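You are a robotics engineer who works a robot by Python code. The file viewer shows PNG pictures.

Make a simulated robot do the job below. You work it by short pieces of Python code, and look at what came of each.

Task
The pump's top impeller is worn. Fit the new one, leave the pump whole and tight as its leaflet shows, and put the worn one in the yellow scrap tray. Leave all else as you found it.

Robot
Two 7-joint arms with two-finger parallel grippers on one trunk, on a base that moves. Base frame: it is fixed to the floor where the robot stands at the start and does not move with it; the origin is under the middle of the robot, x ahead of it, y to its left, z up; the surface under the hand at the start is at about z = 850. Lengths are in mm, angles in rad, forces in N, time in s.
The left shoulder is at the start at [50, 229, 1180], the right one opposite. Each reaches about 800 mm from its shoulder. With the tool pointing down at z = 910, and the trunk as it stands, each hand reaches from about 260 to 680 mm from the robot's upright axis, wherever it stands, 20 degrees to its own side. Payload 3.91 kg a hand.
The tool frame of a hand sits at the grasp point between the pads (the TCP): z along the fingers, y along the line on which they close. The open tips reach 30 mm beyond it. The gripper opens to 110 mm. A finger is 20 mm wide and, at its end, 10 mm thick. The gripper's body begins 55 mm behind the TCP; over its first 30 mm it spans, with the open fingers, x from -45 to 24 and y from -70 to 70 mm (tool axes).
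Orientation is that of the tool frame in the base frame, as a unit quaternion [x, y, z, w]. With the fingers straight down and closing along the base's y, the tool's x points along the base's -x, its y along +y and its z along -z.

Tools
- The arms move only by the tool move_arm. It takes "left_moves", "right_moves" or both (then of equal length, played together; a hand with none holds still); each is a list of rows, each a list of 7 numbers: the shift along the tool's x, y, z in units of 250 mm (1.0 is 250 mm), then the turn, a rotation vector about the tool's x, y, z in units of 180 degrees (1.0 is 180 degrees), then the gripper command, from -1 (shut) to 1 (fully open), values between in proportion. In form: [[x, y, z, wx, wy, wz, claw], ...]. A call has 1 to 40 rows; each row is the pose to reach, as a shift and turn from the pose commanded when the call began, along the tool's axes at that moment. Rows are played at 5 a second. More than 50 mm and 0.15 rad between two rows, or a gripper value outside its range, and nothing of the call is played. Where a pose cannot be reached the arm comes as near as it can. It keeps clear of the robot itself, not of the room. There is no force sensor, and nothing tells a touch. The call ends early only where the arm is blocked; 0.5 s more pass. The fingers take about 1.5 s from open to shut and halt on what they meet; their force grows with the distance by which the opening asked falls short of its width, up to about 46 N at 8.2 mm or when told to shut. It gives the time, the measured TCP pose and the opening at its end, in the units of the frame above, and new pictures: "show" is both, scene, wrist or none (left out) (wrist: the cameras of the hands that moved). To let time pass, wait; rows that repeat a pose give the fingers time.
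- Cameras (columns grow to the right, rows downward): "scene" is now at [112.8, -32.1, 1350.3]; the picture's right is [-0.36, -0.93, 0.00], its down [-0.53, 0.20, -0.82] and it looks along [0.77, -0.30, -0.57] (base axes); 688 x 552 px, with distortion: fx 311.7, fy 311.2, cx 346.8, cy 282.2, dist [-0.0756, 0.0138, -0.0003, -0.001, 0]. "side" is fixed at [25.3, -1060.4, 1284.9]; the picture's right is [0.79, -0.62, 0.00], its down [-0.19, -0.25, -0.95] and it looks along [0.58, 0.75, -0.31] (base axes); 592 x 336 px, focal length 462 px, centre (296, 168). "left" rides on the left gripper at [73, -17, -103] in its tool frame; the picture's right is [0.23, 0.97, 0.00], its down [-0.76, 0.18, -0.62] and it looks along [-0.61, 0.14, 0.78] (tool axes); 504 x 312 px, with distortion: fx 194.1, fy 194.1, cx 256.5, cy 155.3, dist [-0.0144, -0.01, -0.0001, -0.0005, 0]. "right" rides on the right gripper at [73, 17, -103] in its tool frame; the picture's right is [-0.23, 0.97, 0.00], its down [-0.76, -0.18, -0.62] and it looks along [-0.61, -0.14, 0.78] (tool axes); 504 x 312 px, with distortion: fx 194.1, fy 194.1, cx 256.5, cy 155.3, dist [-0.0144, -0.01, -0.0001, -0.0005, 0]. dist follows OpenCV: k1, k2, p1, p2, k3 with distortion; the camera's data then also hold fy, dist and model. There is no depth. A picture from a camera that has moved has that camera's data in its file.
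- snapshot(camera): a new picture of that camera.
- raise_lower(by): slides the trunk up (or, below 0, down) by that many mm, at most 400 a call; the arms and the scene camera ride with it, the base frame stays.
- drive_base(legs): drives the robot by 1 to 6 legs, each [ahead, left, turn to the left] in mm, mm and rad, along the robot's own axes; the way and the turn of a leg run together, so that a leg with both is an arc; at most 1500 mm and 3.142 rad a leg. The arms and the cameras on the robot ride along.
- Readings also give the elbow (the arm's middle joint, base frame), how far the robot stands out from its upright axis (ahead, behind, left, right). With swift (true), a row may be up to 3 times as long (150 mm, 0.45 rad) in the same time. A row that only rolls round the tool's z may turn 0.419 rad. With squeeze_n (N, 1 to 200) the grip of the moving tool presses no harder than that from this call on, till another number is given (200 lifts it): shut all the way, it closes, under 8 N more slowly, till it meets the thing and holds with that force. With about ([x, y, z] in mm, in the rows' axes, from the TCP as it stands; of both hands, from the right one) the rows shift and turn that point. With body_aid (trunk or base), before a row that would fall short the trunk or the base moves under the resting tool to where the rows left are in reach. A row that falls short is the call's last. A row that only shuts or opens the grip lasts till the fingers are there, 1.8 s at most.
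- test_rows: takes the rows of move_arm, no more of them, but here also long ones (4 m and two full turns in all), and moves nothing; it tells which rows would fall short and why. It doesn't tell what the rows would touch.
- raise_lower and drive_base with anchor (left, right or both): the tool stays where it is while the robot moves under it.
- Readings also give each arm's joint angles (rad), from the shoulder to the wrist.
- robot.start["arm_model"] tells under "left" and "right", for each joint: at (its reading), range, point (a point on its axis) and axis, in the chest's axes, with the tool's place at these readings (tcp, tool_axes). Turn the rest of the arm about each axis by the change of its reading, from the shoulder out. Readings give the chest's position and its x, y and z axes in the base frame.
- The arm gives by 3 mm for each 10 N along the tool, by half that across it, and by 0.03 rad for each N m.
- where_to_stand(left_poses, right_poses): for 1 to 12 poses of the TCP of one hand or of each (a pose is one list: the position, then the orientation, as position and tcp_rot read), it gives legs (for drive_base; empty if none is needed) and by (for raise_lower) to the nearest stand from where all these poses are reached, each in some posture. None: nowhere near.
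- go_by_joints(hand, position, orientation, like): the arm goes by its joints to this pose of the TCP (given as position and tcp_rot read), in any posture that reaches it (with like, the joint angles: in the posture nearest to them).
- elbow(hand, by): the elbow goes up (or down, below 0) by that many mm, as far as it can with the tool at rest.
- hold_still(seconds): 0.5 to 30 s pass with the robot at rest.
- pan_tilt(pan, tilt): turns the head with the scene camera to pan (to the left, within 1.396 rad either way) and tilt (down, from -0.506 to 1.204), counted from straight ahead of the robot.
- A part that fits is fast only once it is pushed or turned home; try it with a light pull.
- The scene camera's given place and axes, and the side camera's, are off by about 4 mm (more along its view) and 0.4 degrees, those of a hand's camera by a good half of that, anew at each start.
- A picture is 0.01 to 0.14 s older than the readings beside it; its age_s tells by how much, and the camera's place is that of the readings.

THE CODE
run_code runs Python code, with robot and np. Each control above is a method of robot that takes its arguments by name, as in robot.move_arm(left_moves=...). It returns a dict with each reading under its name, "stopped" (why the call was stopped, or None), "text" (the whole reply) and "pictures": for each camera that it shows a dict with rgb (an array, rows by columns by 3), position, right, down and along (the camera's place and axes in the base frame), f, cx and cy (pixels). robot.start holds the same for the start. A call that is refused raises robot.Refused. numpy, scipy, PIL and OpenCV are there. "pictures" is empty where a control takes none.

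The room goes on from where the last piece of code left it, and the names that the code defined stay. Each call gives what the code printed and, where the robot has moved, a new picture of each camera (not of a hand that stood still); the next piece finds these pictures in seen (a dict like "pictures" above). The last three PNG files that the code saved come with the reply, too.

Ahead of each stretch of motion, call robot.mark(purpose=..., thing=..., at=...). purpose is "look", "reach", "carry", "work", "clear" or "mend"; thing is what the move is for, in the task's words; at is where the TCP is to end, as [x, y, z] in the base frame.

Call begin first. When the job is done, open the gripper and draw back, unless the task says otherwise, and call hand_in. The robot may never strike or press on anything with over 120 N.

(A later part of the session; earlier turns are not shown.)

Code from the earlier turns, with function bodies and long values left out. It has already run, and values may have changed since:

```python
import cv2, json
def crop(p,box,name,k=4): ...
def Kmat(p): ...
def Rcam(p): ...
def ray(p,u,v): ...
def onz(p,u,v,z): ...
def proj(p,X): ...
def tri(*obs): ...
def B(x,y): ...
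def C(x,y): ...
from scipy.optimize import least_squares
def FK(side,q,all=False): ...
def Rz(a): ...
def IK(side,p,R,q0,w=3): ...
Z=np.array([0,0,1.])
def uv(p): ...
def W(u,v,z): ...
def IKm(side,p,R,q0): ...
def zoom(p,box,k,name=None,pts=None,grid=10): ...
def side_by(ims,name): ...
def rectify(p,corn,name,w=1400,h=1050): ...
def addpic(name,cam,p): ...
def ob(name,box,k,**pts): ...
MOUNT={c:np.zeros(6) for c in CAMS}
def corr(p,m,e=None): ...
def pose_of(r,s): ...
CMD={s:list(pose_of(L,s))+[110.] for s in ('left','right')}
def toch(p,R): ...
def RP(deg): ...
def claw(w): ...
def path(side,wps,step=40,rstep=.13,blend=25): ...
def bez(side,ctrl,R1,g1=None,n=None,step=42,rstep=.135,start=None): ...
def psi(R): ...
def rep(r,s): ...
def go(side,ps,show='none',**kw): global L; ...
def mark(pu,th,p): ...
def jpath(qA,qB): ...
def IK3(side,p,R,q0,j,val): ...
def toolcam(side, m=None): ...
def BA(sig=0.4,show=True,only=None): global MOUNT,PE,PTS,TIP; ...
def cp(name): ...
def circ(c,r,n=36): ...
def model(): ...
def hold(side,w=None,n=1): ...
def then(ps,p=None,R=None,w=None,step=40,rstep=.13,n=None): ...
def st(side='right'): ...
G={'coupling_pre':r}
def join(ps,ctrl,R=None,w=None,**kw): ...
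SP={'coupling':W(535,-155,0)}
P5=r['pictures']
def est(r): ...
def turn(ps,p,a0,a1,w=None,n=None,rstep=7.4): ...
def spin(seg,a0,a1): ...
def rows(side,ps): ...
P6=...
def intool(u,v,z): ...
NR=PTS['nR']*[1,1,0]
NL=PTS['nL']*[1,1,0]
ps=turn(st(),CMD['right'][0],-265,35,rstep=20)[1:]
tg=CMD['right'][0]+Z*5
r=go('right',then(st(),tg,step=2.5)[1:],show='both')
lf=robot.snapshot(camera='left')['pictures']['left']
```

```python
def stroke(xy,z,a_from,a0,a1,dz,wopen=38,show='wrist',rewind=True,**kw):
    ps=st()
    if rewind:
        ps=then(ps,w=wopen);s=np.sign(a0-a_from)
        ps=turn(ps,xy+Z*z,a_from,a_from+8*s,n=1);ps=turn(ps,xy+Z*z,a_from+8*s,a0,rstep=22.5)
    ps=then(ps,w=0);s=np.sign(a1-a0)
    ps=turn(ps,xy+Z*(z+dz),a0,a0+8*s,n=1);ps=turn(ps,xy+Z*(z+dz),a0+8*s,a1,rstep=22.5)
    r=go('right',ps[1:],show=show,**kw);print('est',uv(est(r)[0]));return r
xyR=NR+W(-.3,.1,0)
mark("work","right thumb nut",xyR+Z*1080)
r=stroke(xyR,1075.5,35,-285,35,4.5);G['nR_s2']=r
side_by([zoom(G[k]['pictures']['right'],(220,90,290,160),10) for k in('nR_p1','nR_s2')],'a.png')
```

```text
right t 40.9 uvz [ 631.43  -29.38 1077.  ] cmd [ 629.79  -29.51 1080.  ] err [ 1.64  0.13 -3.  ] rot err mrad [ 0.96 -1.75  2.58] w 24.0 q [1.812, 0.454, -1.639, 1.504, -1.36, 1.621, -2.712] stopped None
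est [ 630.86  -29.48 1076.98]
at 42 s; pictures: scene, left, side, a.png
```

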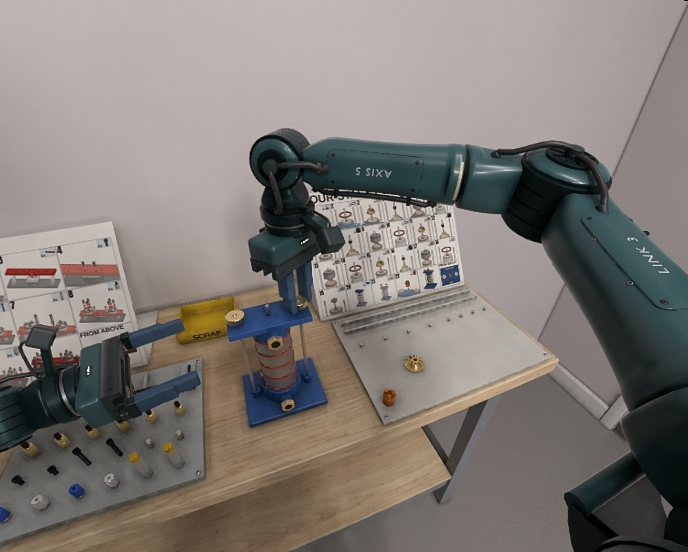

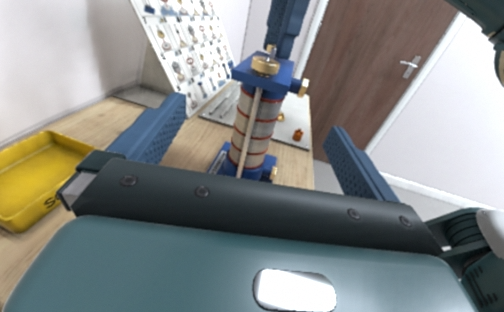

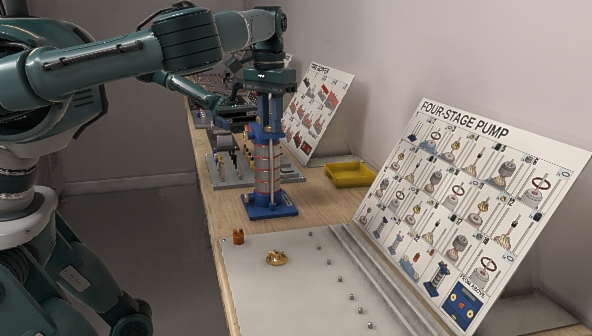

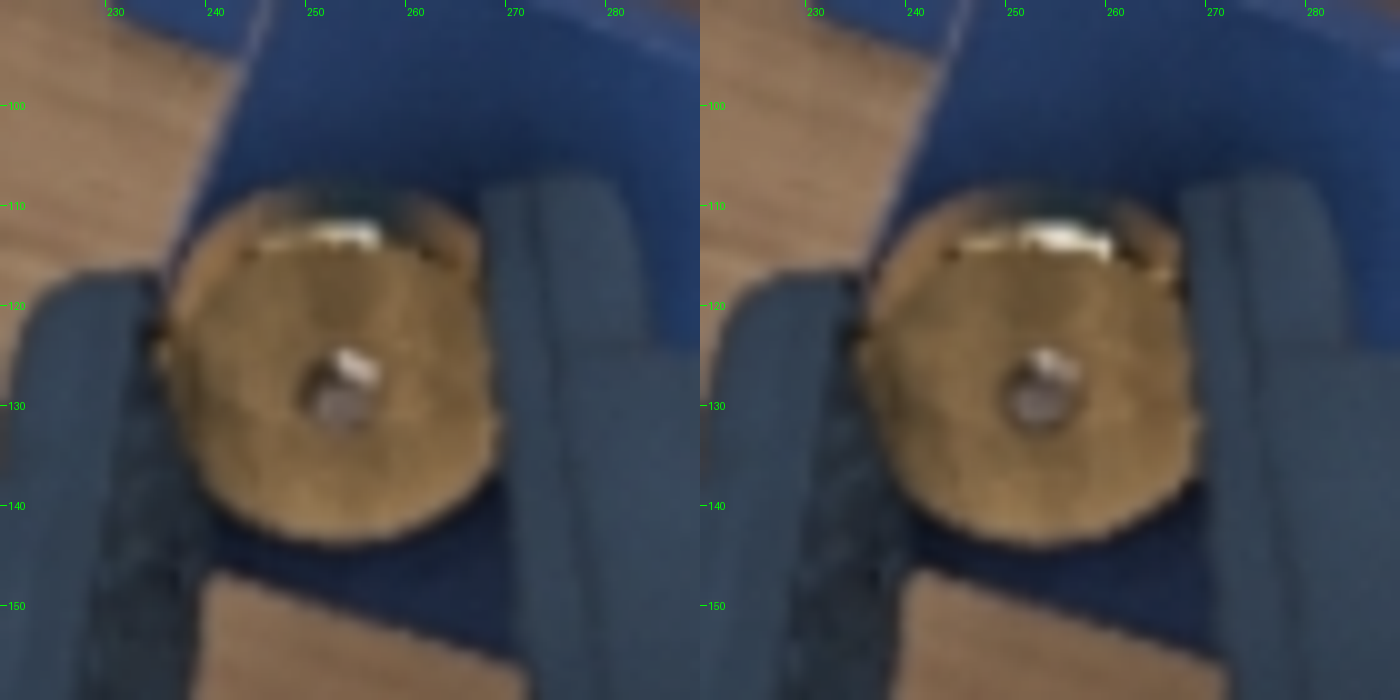

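```python
def shift(a,b,box,mask=None):
    x0,y0,x1,y1=box
    A=cv2.cvtColor(a,cv2.COLOR_RGB2GRAY).astype(np.float32);Bm=cv2.cvtColor(b,cv2.COLOR_RGB2GRAY).astype(np.float32)
    from scipy.ndimage import map_coordinates,gaussian_filter
    A=gaussian_filter(A,.6);Bm=gaussian_filter(Bm,.6)
    yy,xx=np.mgrid[y0:y1,x0:x1];m=np.ones(xx.shape,bool) if mask is None else mask(xx,yy)
    def f(t): return t[2]*map_coordinates(Bm,[yy[m]+t[1],xx[m]+t[0]],order=3)+t[3]-A[yy[m],xx[m]]
    return least_squares(f,[0.01,0.01,1,0],diff_step=None,loss='soft_l1',f_scale=4).x[:2]
def cmpn(a,b):
    a=a['pictures']['right']['rgb'];b=b['pictures']['right']['rgb']
    print('nut rim',shift(a,b,(240,138,268,148)),'head corner',shift(a,b,(236,72,262,100)),'shaft',shift(a,b,(298,132,318,158)),'other nut',shift(a,b,(338,148,375,162)),'base',shift(a,b,(228,12,262,60)))
cmpn(G['nR_t2'],G['nR_p1']);cmpn(G['nR_p1'],G['nR_s2'])
side_by([zoom(p,(245,30,305,80),11) for p in(P5['left'],seen['left'])],'b.png')
side_by([zoom(p,(250,105,292,147),16) for p in(P5['side'],seen['side'])],'c.png')
side_by([zoom(p,(280,285,320,325),16) for p in(P5['scene'],seen['scene'])],'a.png')
```

```text
nut rim [0.03 0.  ] head corner [0.01 0.04] shaft [0.01 0.02] other nut [0.02 0.  ] base [0.01 0.01]
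nut rim [0.04 0.07] head corner [-0.   -0.03] shaft [-0.01 -0.02] other nut [ 0.05 -0.2 ] base [ 0.02 -0.03]
at 42 s; pictures: b.png, c.png, a.png
```

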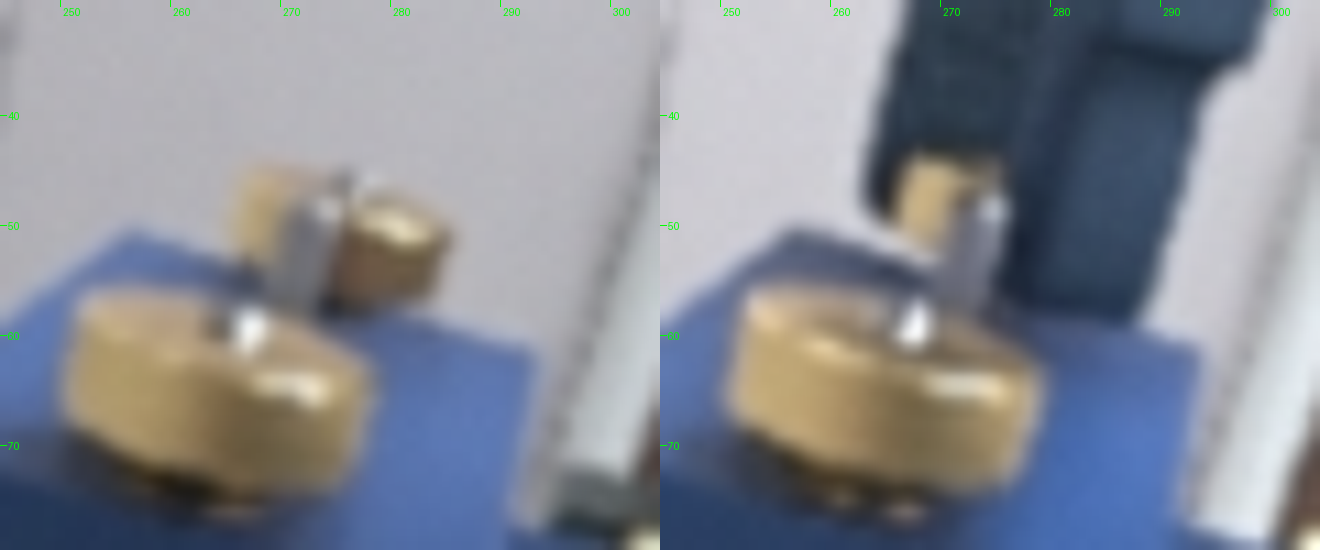

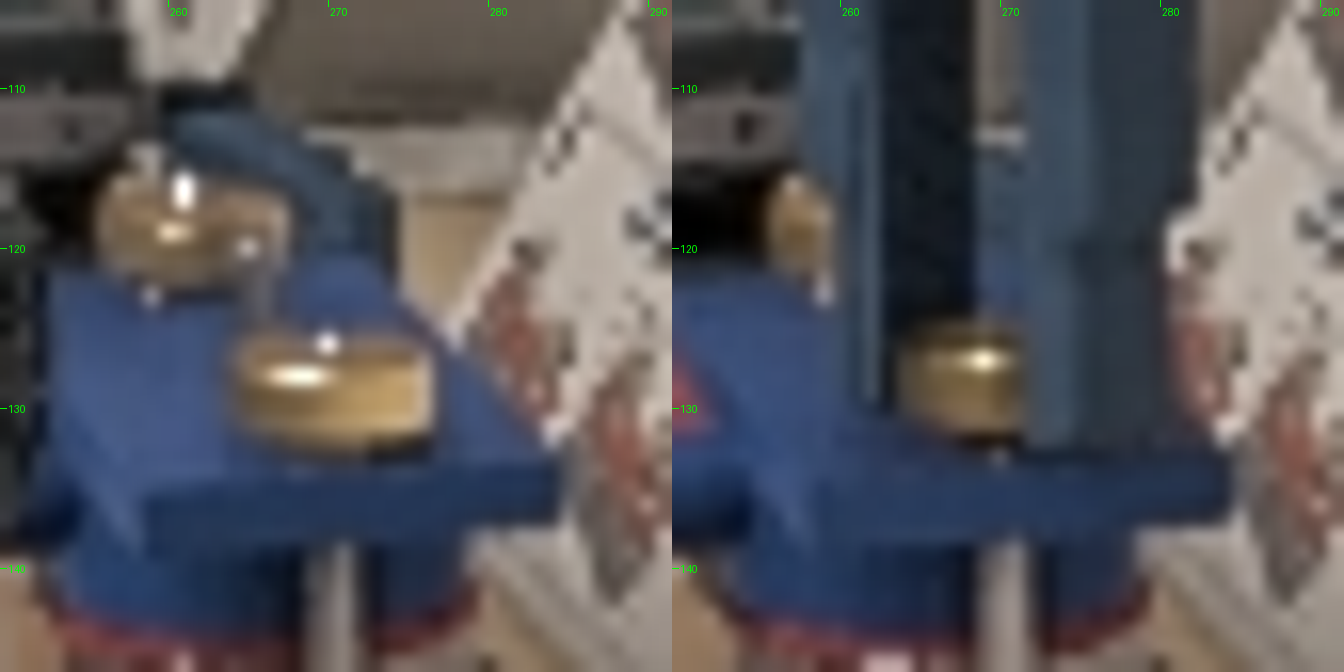

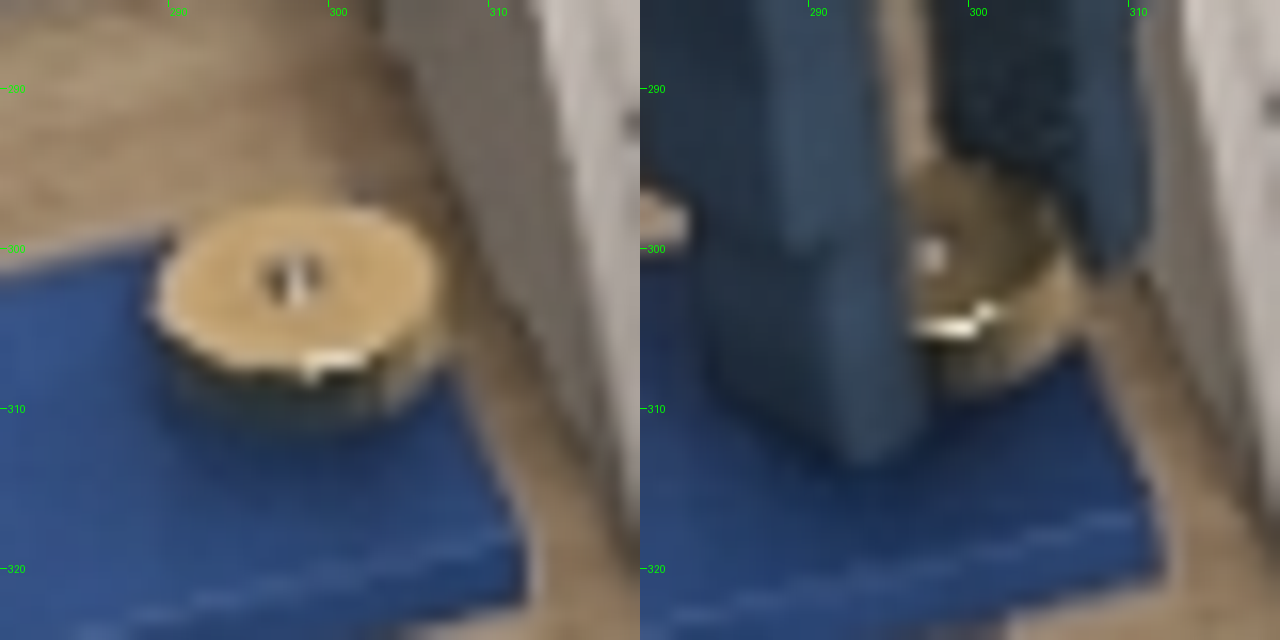

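```python
def shift(a,b,box,mask=None):
    x0,y0,x1,y1=box
    from scipy.ndimage import map_coordinates,gaussian_filter
    A=gaussian_filter(a.astype(float).mean(2),.6);Bm=gaussian_filter(b.astype(float).mean(2),.6)
    yy,xx=np.mgrid[y0:y1,x0:x1];m=np.ones(xx.shape,bool) if mask is None else mask(xx,yy)
    def f(t): return t[2]*map_coordinates(Bm,[yy[m]+t[1],xx[m]+t[0]],order=1)+t[3]-A[yy[m],xx[m]]
    return least_squares(f,[0.01,0.01,1,0],loss='soft_l1',f_scale=4).x[:2]
cmpn(G['nR_p1'],G['nR_s2'])
prev=G['nR_s2'];NS=2
for i in range(2):
    z=1075.5+.9*(NS-1)
    r=stroke(xyR,z,35,-285,35,4.5);NS+=1;G['nR_s%d'%NS]=r;cmpn(prev,r);prev=r
    if est(r)[0][2]>z+4.5-1.3: print('free');break
side_by([zoom(G[k]['pictures']['right'],(220,90,290,160),10) for k in('nR_s2','nR_s%d'%NS)],'a.png')
```

```text
nut rim [0.09 0.16] head corner [-0.04 -0.25] shaft [-0.11 -0.18] other nut [ 0.19 -0.57] base [ 0.08 -0.19]
right t 50.7 uvz [ 631.27  -29.78 1078.1 ] cmd [ 629.79  -29.51 1080.9 ] err [ 1.47 -0.26 -2.8 ] rot err mrad [-1.75 -0.96  4.57] w 24.0 q [1.794, 0.454, -1.62, 1.504, -1.375, 1.632, -2.709] stopped None
est [ 630.37  -29.97 1078.21]
nut rim [0.23 0.15] head corner [ 0.17 -0.02] shaft [ 0.02 -0.51] other nut [-0.59 -0.3 ] base [0.16 0.13]
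right t 58.7 uvz [ 630.71  -30.01 1079.1 ] cmd [ 629.79  -29.51 1081.8 ] err [ 0.92 -0.49 -2.7 ] rot err mrad [-2.54 -3.68  8.54] w 24.0 q [1.813, 0.452, -1.632, 1.499, -1.358, 1.632, -2.716] stopped None
est [ 630.13  -29.5  1078.48]
nut rim [-0.16 -0.44] head corner [-0.16 -0.61] shaft [-0.48 -0.88] other nut [-0.75 -0.52] base [-0.05 -0.32]
at 59 s; pictures: scene, side, a.png
```

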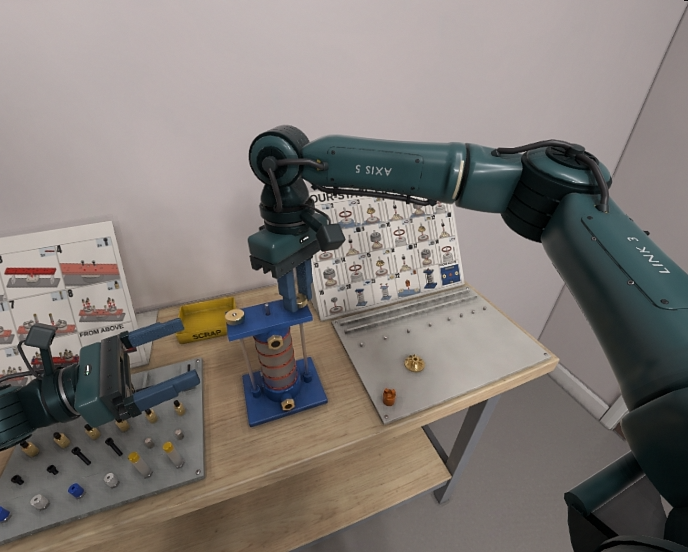

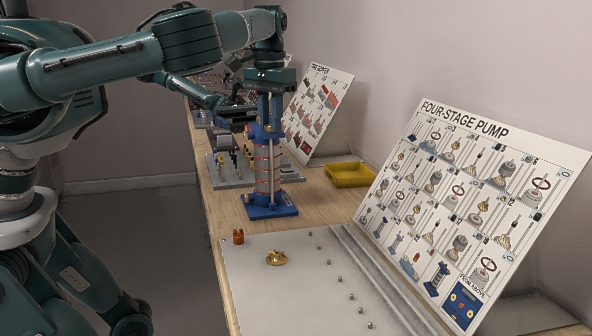

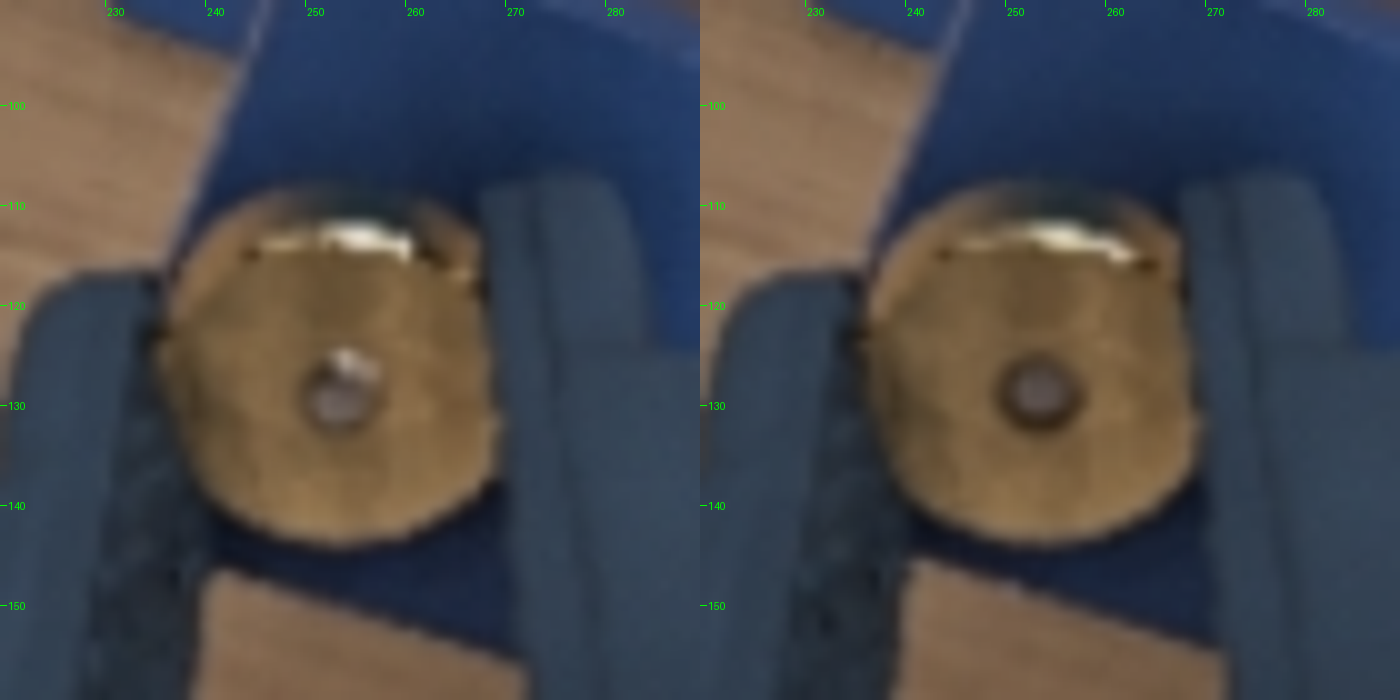

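```python
def unscrew(tag,xy,z0,nmax,a0=-285,a1=35,rise=.8):
    global NS,prev
    for i in range(nmax):
        z=z0+rise*(NS-1)
        r=stroke(xy,z,a1,a0,a1,4.5);NS+=1;G[tag+'_s%d'%NS]=r;cmpn(prev,r);prev=r
        if est(r)[0][2]>z+4.5-1.4: print('free',NS);return True
    return False
fr=unscrew('nR',xyR,1075.5,4)
side_by([zoom(G[k]['pictures']['right'],(220,90,290,160),10) for k in('nR_s4','nR_s%d'%NS)],'a.png')
side_by([zoom(p,(250,105,292,147),16) for p in(P5['side'],robot.snapshot(camera='side')['pictures']['side'])],'c.png')
```

```text
right t 66.6 uvz [ 629.27  -30.18 1083.1 ] cmd [ 629.79  -29.51 1082.4 ] err [-0.53 -0.66  0.7 ] rot err mrad [0.79 2.72 6.55] w 24.0 q [1.808, 0.45, -1.62, 1.494, -1.36, 1.642, -2.714] stopped None
est [ 629.12  -29.32 1082.89]
nut rim [ 0.37 -0.25] head corner [ 0.09 -0.48] shaft [-0.86 -2.07] other nut [-1.72 -2.33] base [-0.28  0.64]
free 5
at 67 s; pictures: scene, right, left, side, a.png, c.png
```

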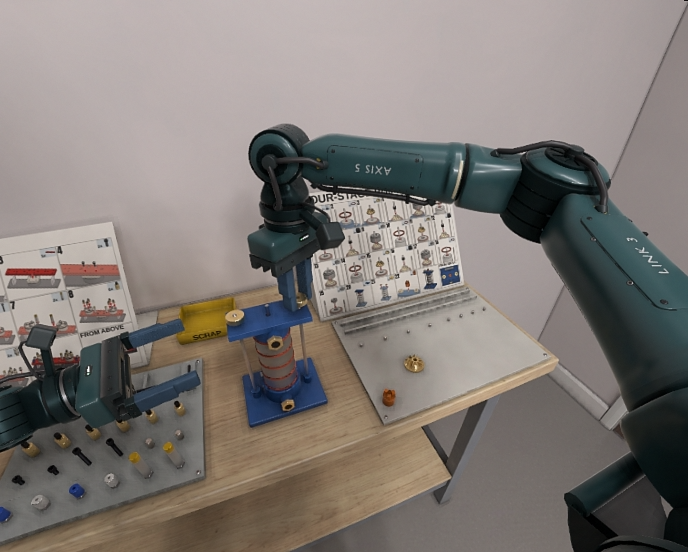

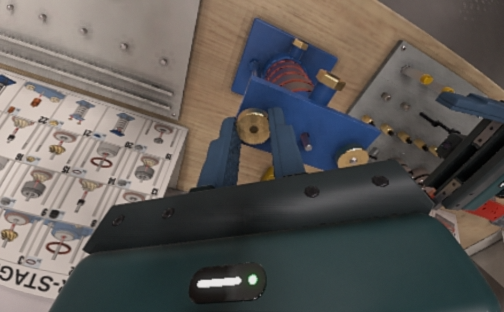

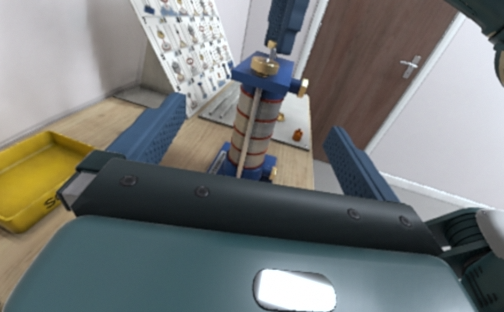

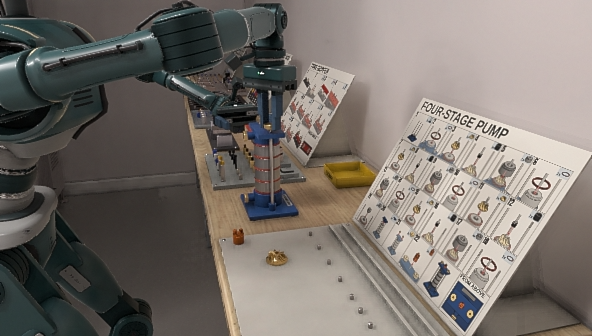

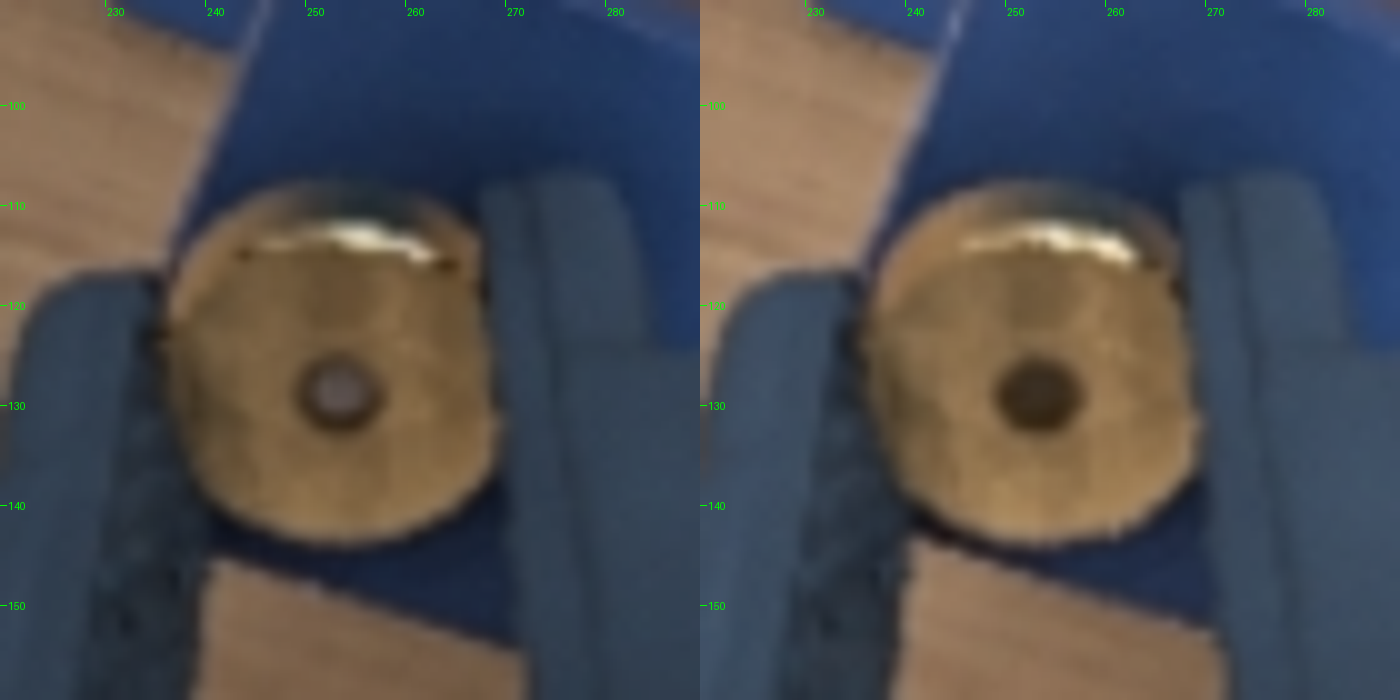

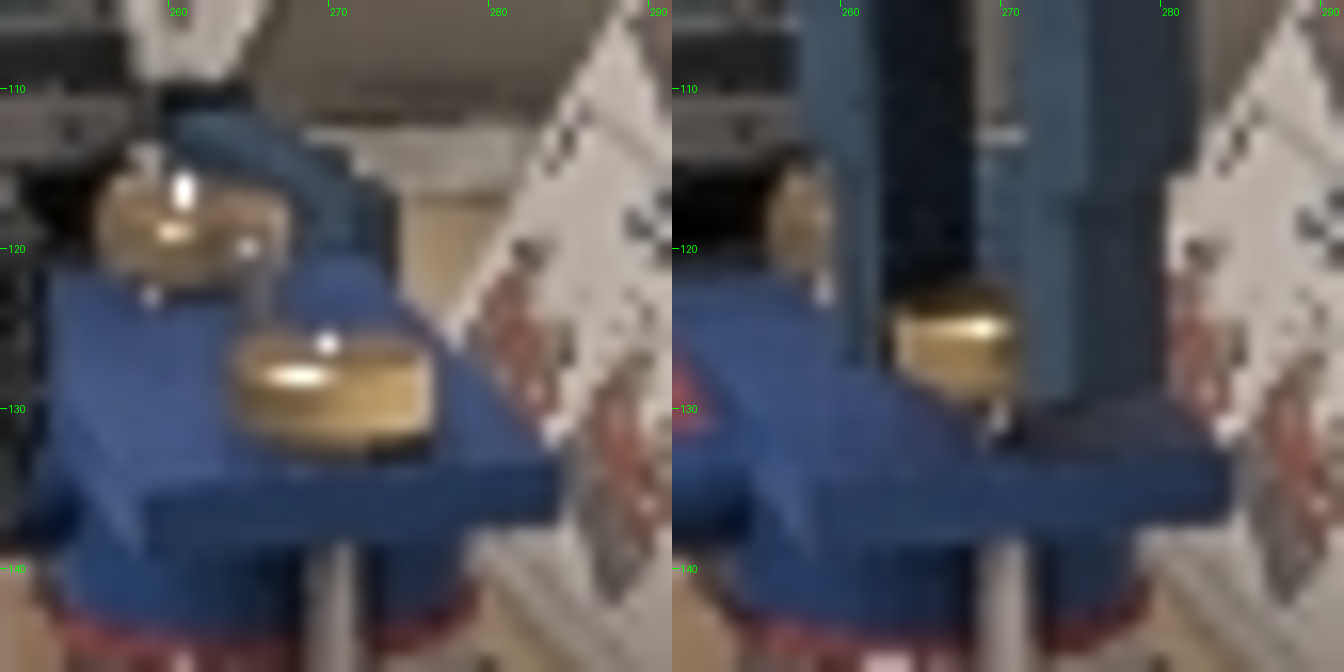

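```python
def carry_out(spot,zdown,a0,a1,lift=16,top=1150,lstep=8,n=None):
    p0=CMD['right'][0];ps=then(st(),p0+Z*lift,step=lift/np.ceil(lift/lstep))
    n=n or max(int(np.ceil(abs(a1-a0)/8)),9)
    ps+=spin(bez('right',[p0*[1,1,0]+Z*max(top-10,p0[2]+lift+20),spot+Z*top,spot+Z*(zdown+30)],None,None,n=n,start=ps[-1]),a0,a1)
    ps=then(ps,spot+Z*(zdown+10),n=1);ps=then(ps,spot+Z*(zdown+3),n=1);ps=then(ps,spot+Z*zdown,n=1)
    return ps[1:]
SP['nR']=W(535,-198,0)
ps=carry_out(SP['nR'],890.5,35,-90)
for x in ps[::2]: print(uv(x[0]),uv(x[0]+x[1]@[73,17,-103]))
t=robot.test_rows(right_moves=rows('right',ps))['text'];print(t);assert 'every row' in t
mark("carry","right thumb nut",ps[-1][0])
r=go('right',ps,show='wrist');G['nR_down']=r;print(uv(est(r)[0]))
zoom(r['pictures']['right'],(190,40,330,190),6,'a.png')
```

```text
[ 629.79  -29.51 1090.4 ] [ 560.24  -57.46 1193.4 ]
[ 623.95  -39.9  1114.38] [ 551.25  -58.13 1217.38]
[ 603.98  -75.4  1121.66] [ 529.05  -73.37 1224.66]
[ 584.04 -110.84 1112.51] [ 512.43  -88.71 1215.51]
[ 566.47 -142.06 1091.17] [ 503.47 -101.46 1194.17]
[ 552.72 -166.51 1060.28] [ 502.97 -110.44 1163.28]
[ 543.27 -183.3  1023.21] [ 510.47 -115.91 1126.21]
[ 537.71 -193.18  982.97] [ 524.27 -119.44 1085.97]
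[ 535.28 -197.51  941.42] [ 542.19 -122.88 1044.42]
[ 535.  -198.   900.5] [ 552.  -125.  1003.5]
[ 535.  -198.   890.5] [ 552.  -125.   993.5]
every row is in reach
right t 71.0 uvz [ 535.21 -197.23  890.6 ] cmd [ 535.  -198.   890.5] err [0.21 0.77 0.1 ] rot err mrad [-1.66  1.11  0.76] w 24.0 q [1.593, 1.04, -1.934, 1.981, -1.7, 1.253, -0.616] stopped None
[ 535.41 -197.48  890.98]
at 71 s; pictures: scene, right, side, a.png
```

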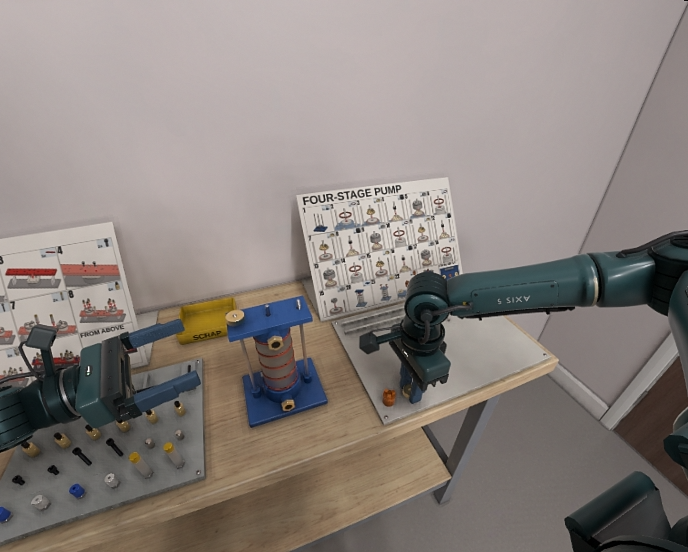

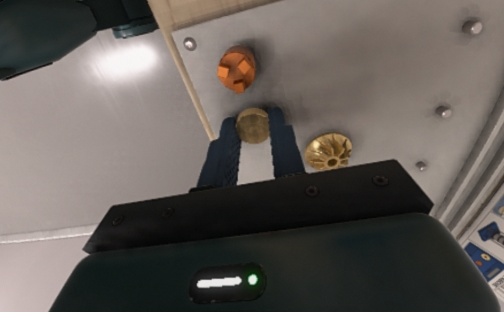

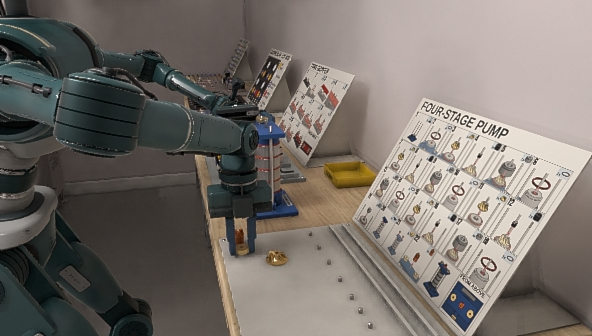

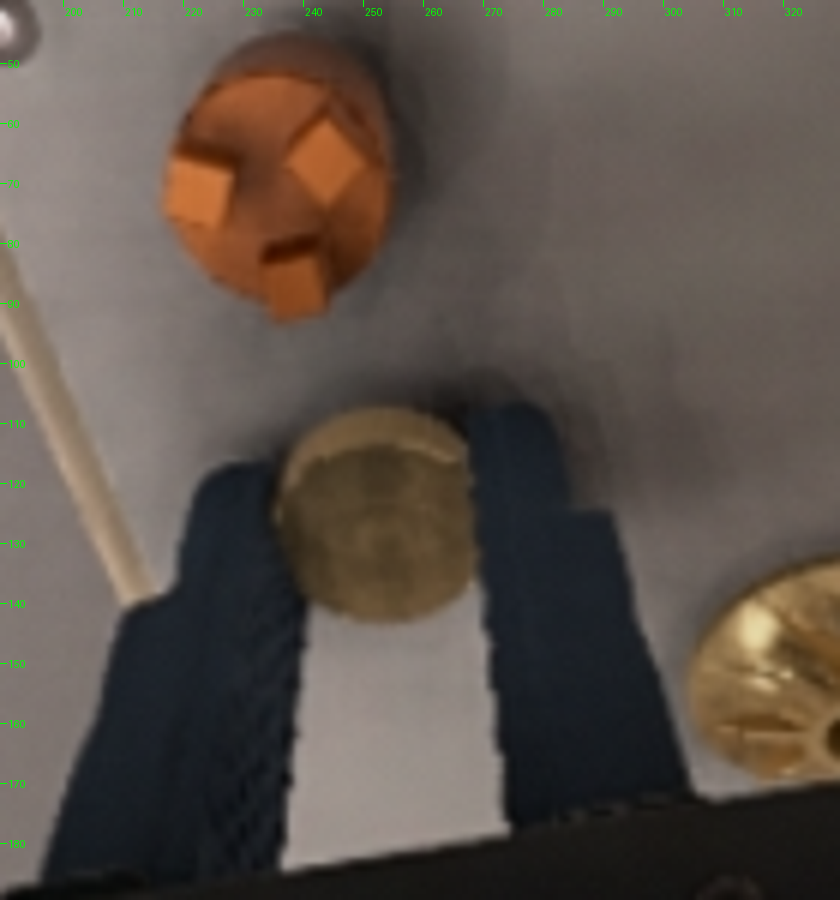

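```python
def back_in(xy,zend,a0,a1,w,top=1170,up=40,n=None):
    p0=CMD['right'][0];ps=then(st(),p0+Z*up,step=20)
    n=n or max(int(np.ceil(abs(a1-a0)/8)),9)
    ps+=spin(bez('right',[p0*[1,1,0]+Z*1130,xy+Z*top,xy+Z*zend],None,w,n=n,start=ps[-1]),a0,a1)
    return ps[1:]
mark("clear","right thumb nut",CMD['right'][0]+Z*40)
r=go('right',hold('right',40),show='wrist');G['nR_rel']=r;print(uv(est(r)[0]))
side_by([zoom(G[k]['pictures']['right'],(205,70,310,190),6) for k in('nR_down','nR_rel')],'a.png')
xyL=NL+W(-.3,.1,0)
ps=back_in(xyL,1096,-90,-278,40,top=1190)
print([np.round(uv(x[0])).tolist() for x in ps[8::2]])
t=robot.test_rows(right_moves=rows('right',ps))['text'];print(t);assert 'every row' in t
mark("reach","left thumb nut",ps[-1][0])
r=go('right',ps,show='both');G['nL_hover']=r;print(uv(est(r)[0]));print([l for l in r['text'].split('\n') if 'allow' in l])
zoom(r['pictures']['right'],(170,0,350,190),6,'b.png')
```

```text
right t 71.6 uvz [ 535.13 -197.81  889.6 ] cmd [ 535.  -198.   890.5] err [ 0.13  0.19 -0.9 ] rot err mrad [-1.66  1.11 -0.9 ] w 40.2 q [1.592, 1.038, -1.936, 1.981, -1.702, 1.251, -0.616] stopped None
[ 534.31 -197.84  890.03]
[[548.0, -163.0, 1045.0], [555.0, -142.0, 1071.0], [564.0, -117.0, 1094.0], [574.0, -89.0, 1112.0], [585.0, -59.0, 1126.0], [596.0, -27.0, 1136.0], [608.0, 5.0, 1139.0], [620.0, 38.0, 1134.0], [629.0, 63.0, 1113.0]]
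every row is in reach
right t 77.3 uvz [ 629.69   65.23 1096.1 ] cmd [ 630.05   66.07 1096.  ] err [-0.37 -0.84  0.1 ] rot err mrad [-1.94  4.03 -0.61] w 40.2 q [2.011, 0.136, -1.894, 1.281, -1.075, 1.47, 2.756] stopped None
[ 629.53   65.8  1096.48]
["right joints allow a turn about the tool's z of: [0.524, -5.76]"]
at 77 s; pictures: scene, right, side, a.png, b.png
```

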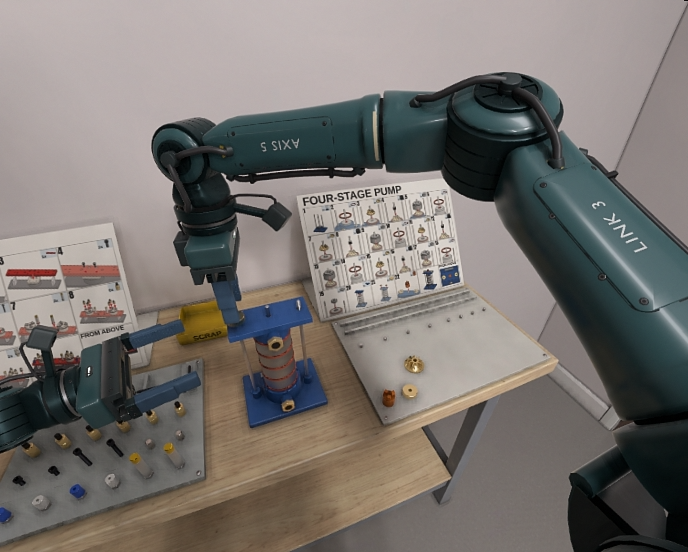

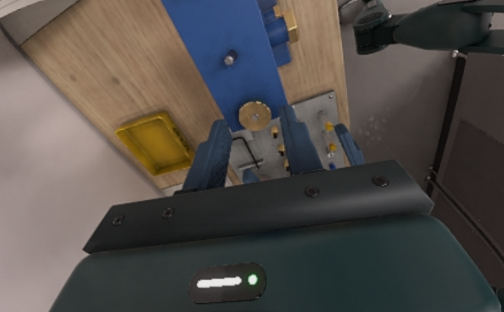

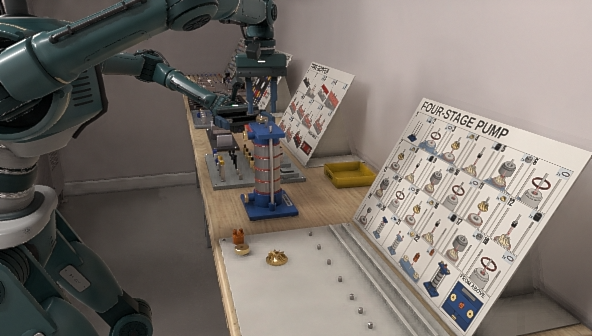

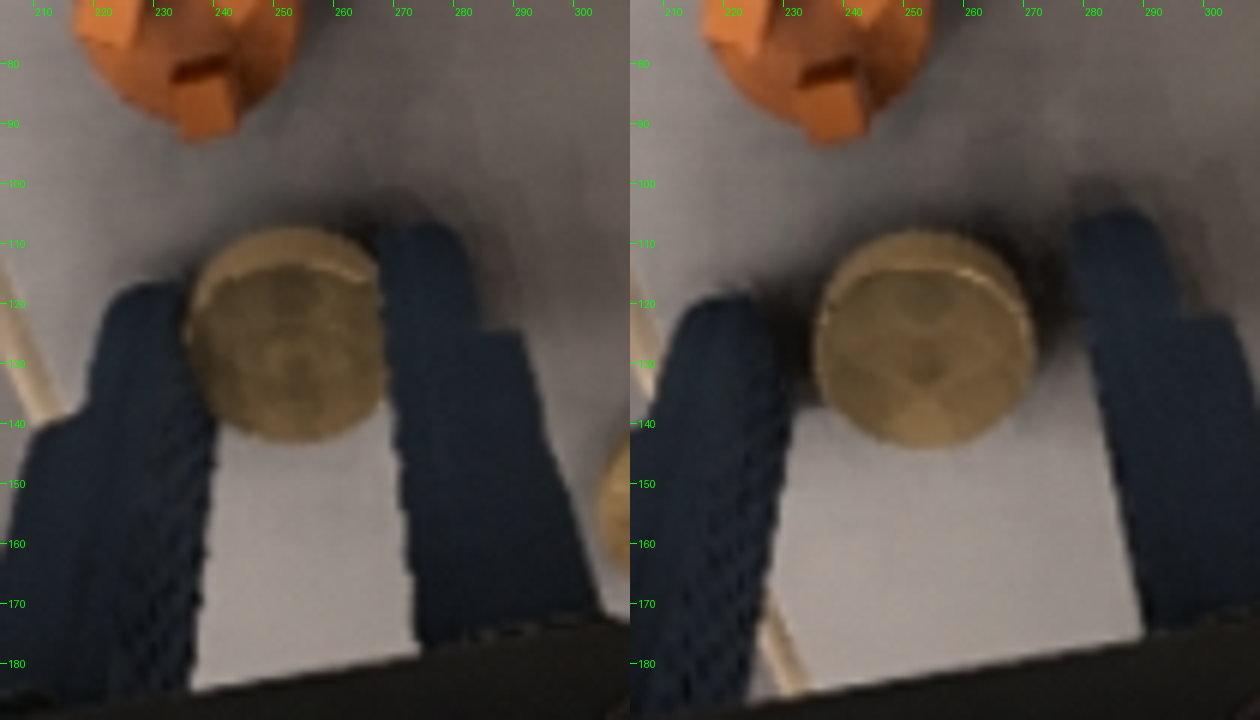

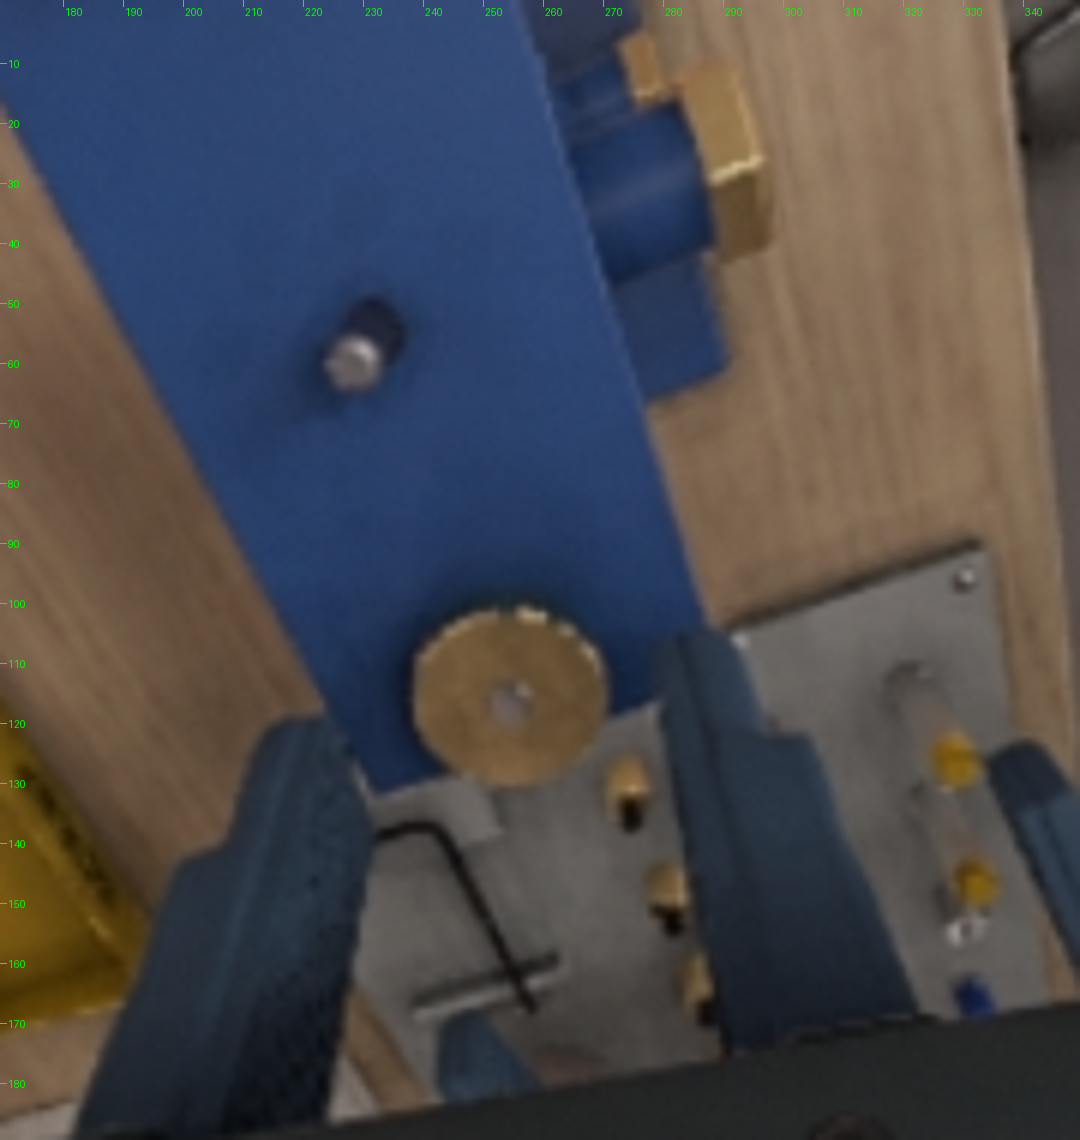

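```python
addpic('right7','right',G['nL_hover']['pictures']['right']);ob('right7',(170,0),6,nL=(511,704),sh=(350,366),bFL=(730,371))
r=go('right',then(st(),xyL+Z*1074.8,step=11)[1:],show='wrist');G['nL_pre']=r;print(uv(est(r)[0]))
print(robot.test_rows(right_moves=rows('right',turn(st(),CMD['right'][0],-278,42,rstep=20)[1:]))['text'])
mark("work","left thumb nut",xyL+Z*1082)
r=stroke(xyL,1074.8,None,-278,42,2.0,rewind=False,show='both');G['nL_s1']=r;prev=r;NS=1
side_by([zoom(G[k]['pictures']['right'],(220,90,290,160),10) for k in('nL_pre','nL_s1')],'a.png')
```

```text
right t 78.1 uvz [ 629.62   66.18 1074.6 ] cmd [ 630.05   66.07 1074.8 ] err [-0.43  0.1  -0.2 ] rot err mrad [-0.36  2.81  2.12] w 40.2 q [1.981, 0.138, -1.913, 1.307, -1.098, 1.431, 2.768] stopped None
[ 630.42   66.51 1074.87]
every row is in reach
right t 82.2 uvz [ 630.22   65.78 1075.8 ] cmd [ 630.05   66.07 1076.8 ] err [ 0.17 -0.3  -1.  ] rot err mrad [ 4.45  0.45 -4.45] w 25.5 q [1.717, 0.18, -1.51, 1.312, -1.45, 1.689, -2.73] stopped None
est [ 630.41   65.97 1076.19]
at 82 s; pictures: scene, right, left, side, a.png
```

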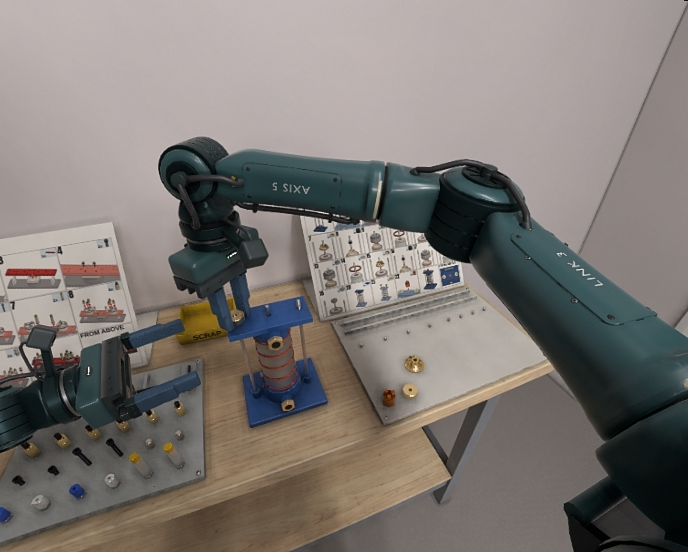

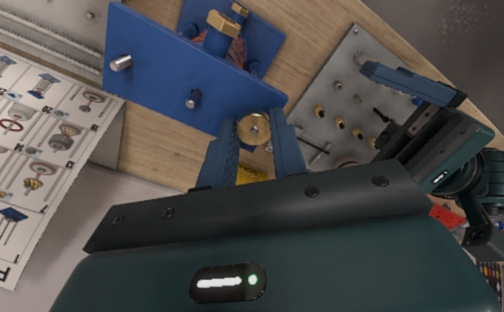

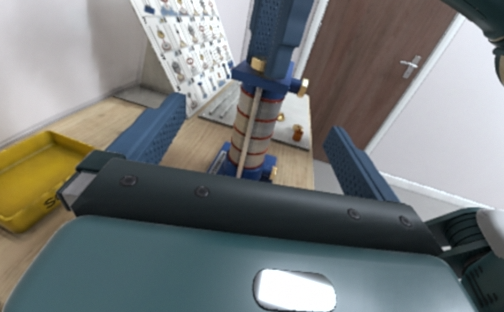

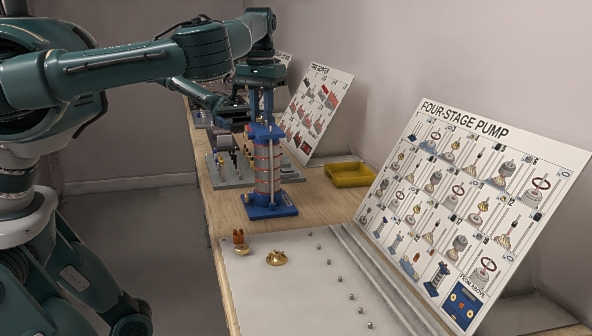

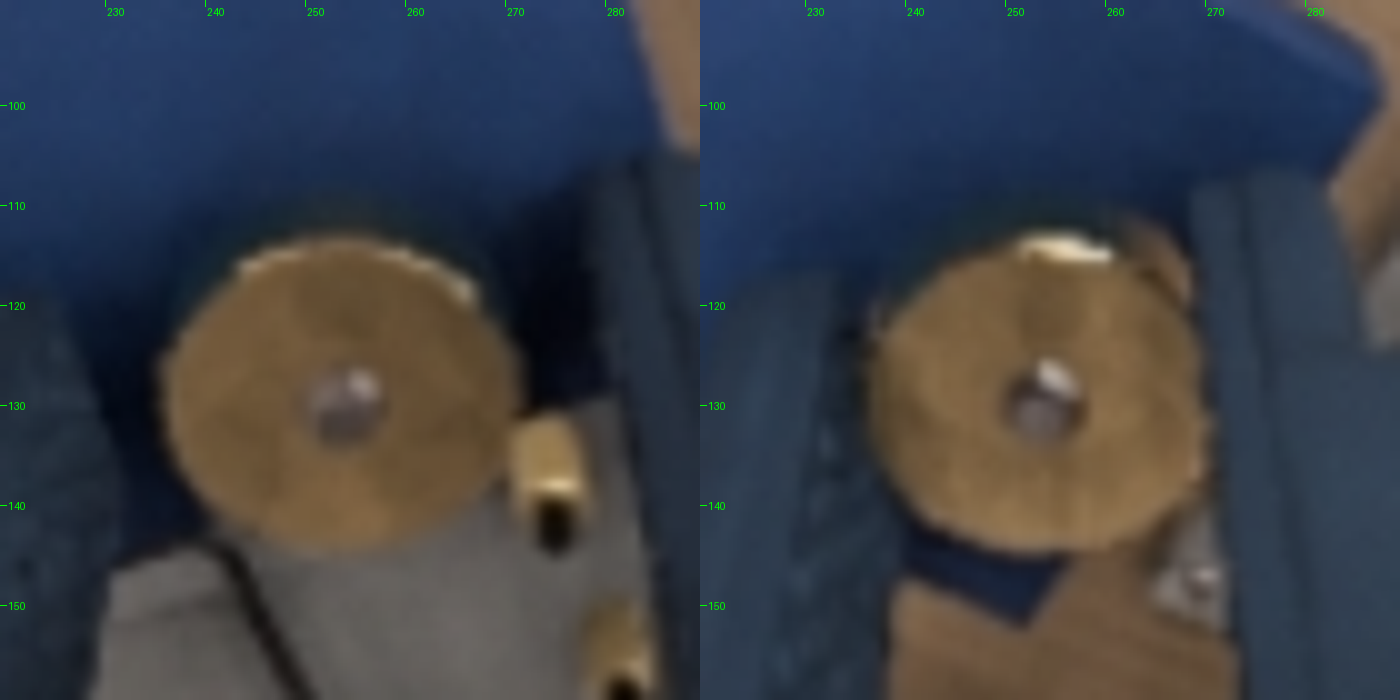

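```python
fr=unscrew('nL',xyL,1075.5,5,a0=-278,a1=42)
side_by([zoom(G[k]['pictures']['right'],(220,90,290,160),10) for k in('nL_s1','nL_s%d'%NS)],'a.png')
```

```text
right t 89.8 uvz [ 629.85   66.92 1076.6 ] cmd [ 630.05   66.07 1080.  ] err [-0.2   0.85 -3.4 ] rot err mrad [ 2.76 -0.62  1.46] w 24.0 q [1.733, 0.178, -1.517, 1.307, -1.436, 1.689, -2.735] stopped None
est [ 629.92   66.41 1076.71]
nut rim [ 0.19 -0.65] head corner [ 0.3  -0.85] shaft [-0.1  -0.36] other nut [-0.61 -0.24] base [ 0.36 -0.73]
right t 97.8 uvz [ 629.76   66.89 1076.4 ] cmd [ 630.05   66.07 1080.8 ] err [-0.3   0.81 -4.4 ] rot err mrad [0.   0.   3.77] w 24.0 q [1.716, 0.178, -1.506, 1.312, -1.456, 1.693, -2.737] stopped None
est [ 629.84   67.27 1076.66]
nut rim [-0.29  0.7 ] head corner [0.19 0.07] shaft [-0.07  0.52] other nut [-0.2   0.52] base [0.24 0.06]
right t 105.7 uvz [ 631.22   65.44 1078.3 ] cmd [ 630.05   66.07 1081.6 ] err [ 1.17 -0.63 -3.3 ] rot err mrad [0.   0.   3.77] w 24.0 q [1.705, 0.176, -1.485, 1.311, -1.47, 1.71, -2.737] stopped None
est [ 630.19   66.08 1078.22]
nut rim [ 0.09 -0.17] head corner [ 0.21 -0.59] shaft [-0.08 -0.22] other nut [-0.49 -0.36] base [ 0.32 -0.18]
right t 113.6 uvz [ 630.67   65.21 1082.9 ] cmd [ 630.05   66.07 1082.4 ] err [ 0.62 -0.87  0.5 ] rot err mrad [ 1.07 -1.69  1.46] w 24.0 q [1.731, 0.173, -1.499, 1.299, -1.445, 1.707, -2.742] stopped None
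est [ 630.68   65.66 1083.13]
nut rim [ 0.31 -0.55] head corner [ 1.05 -2.49] shaft [-0.54 -1.68] other nut [-1.44 -1.72] base [ 0.79 -1.76]
free 5
at 114 s; pictures: scene, right, left, side, a.png
```

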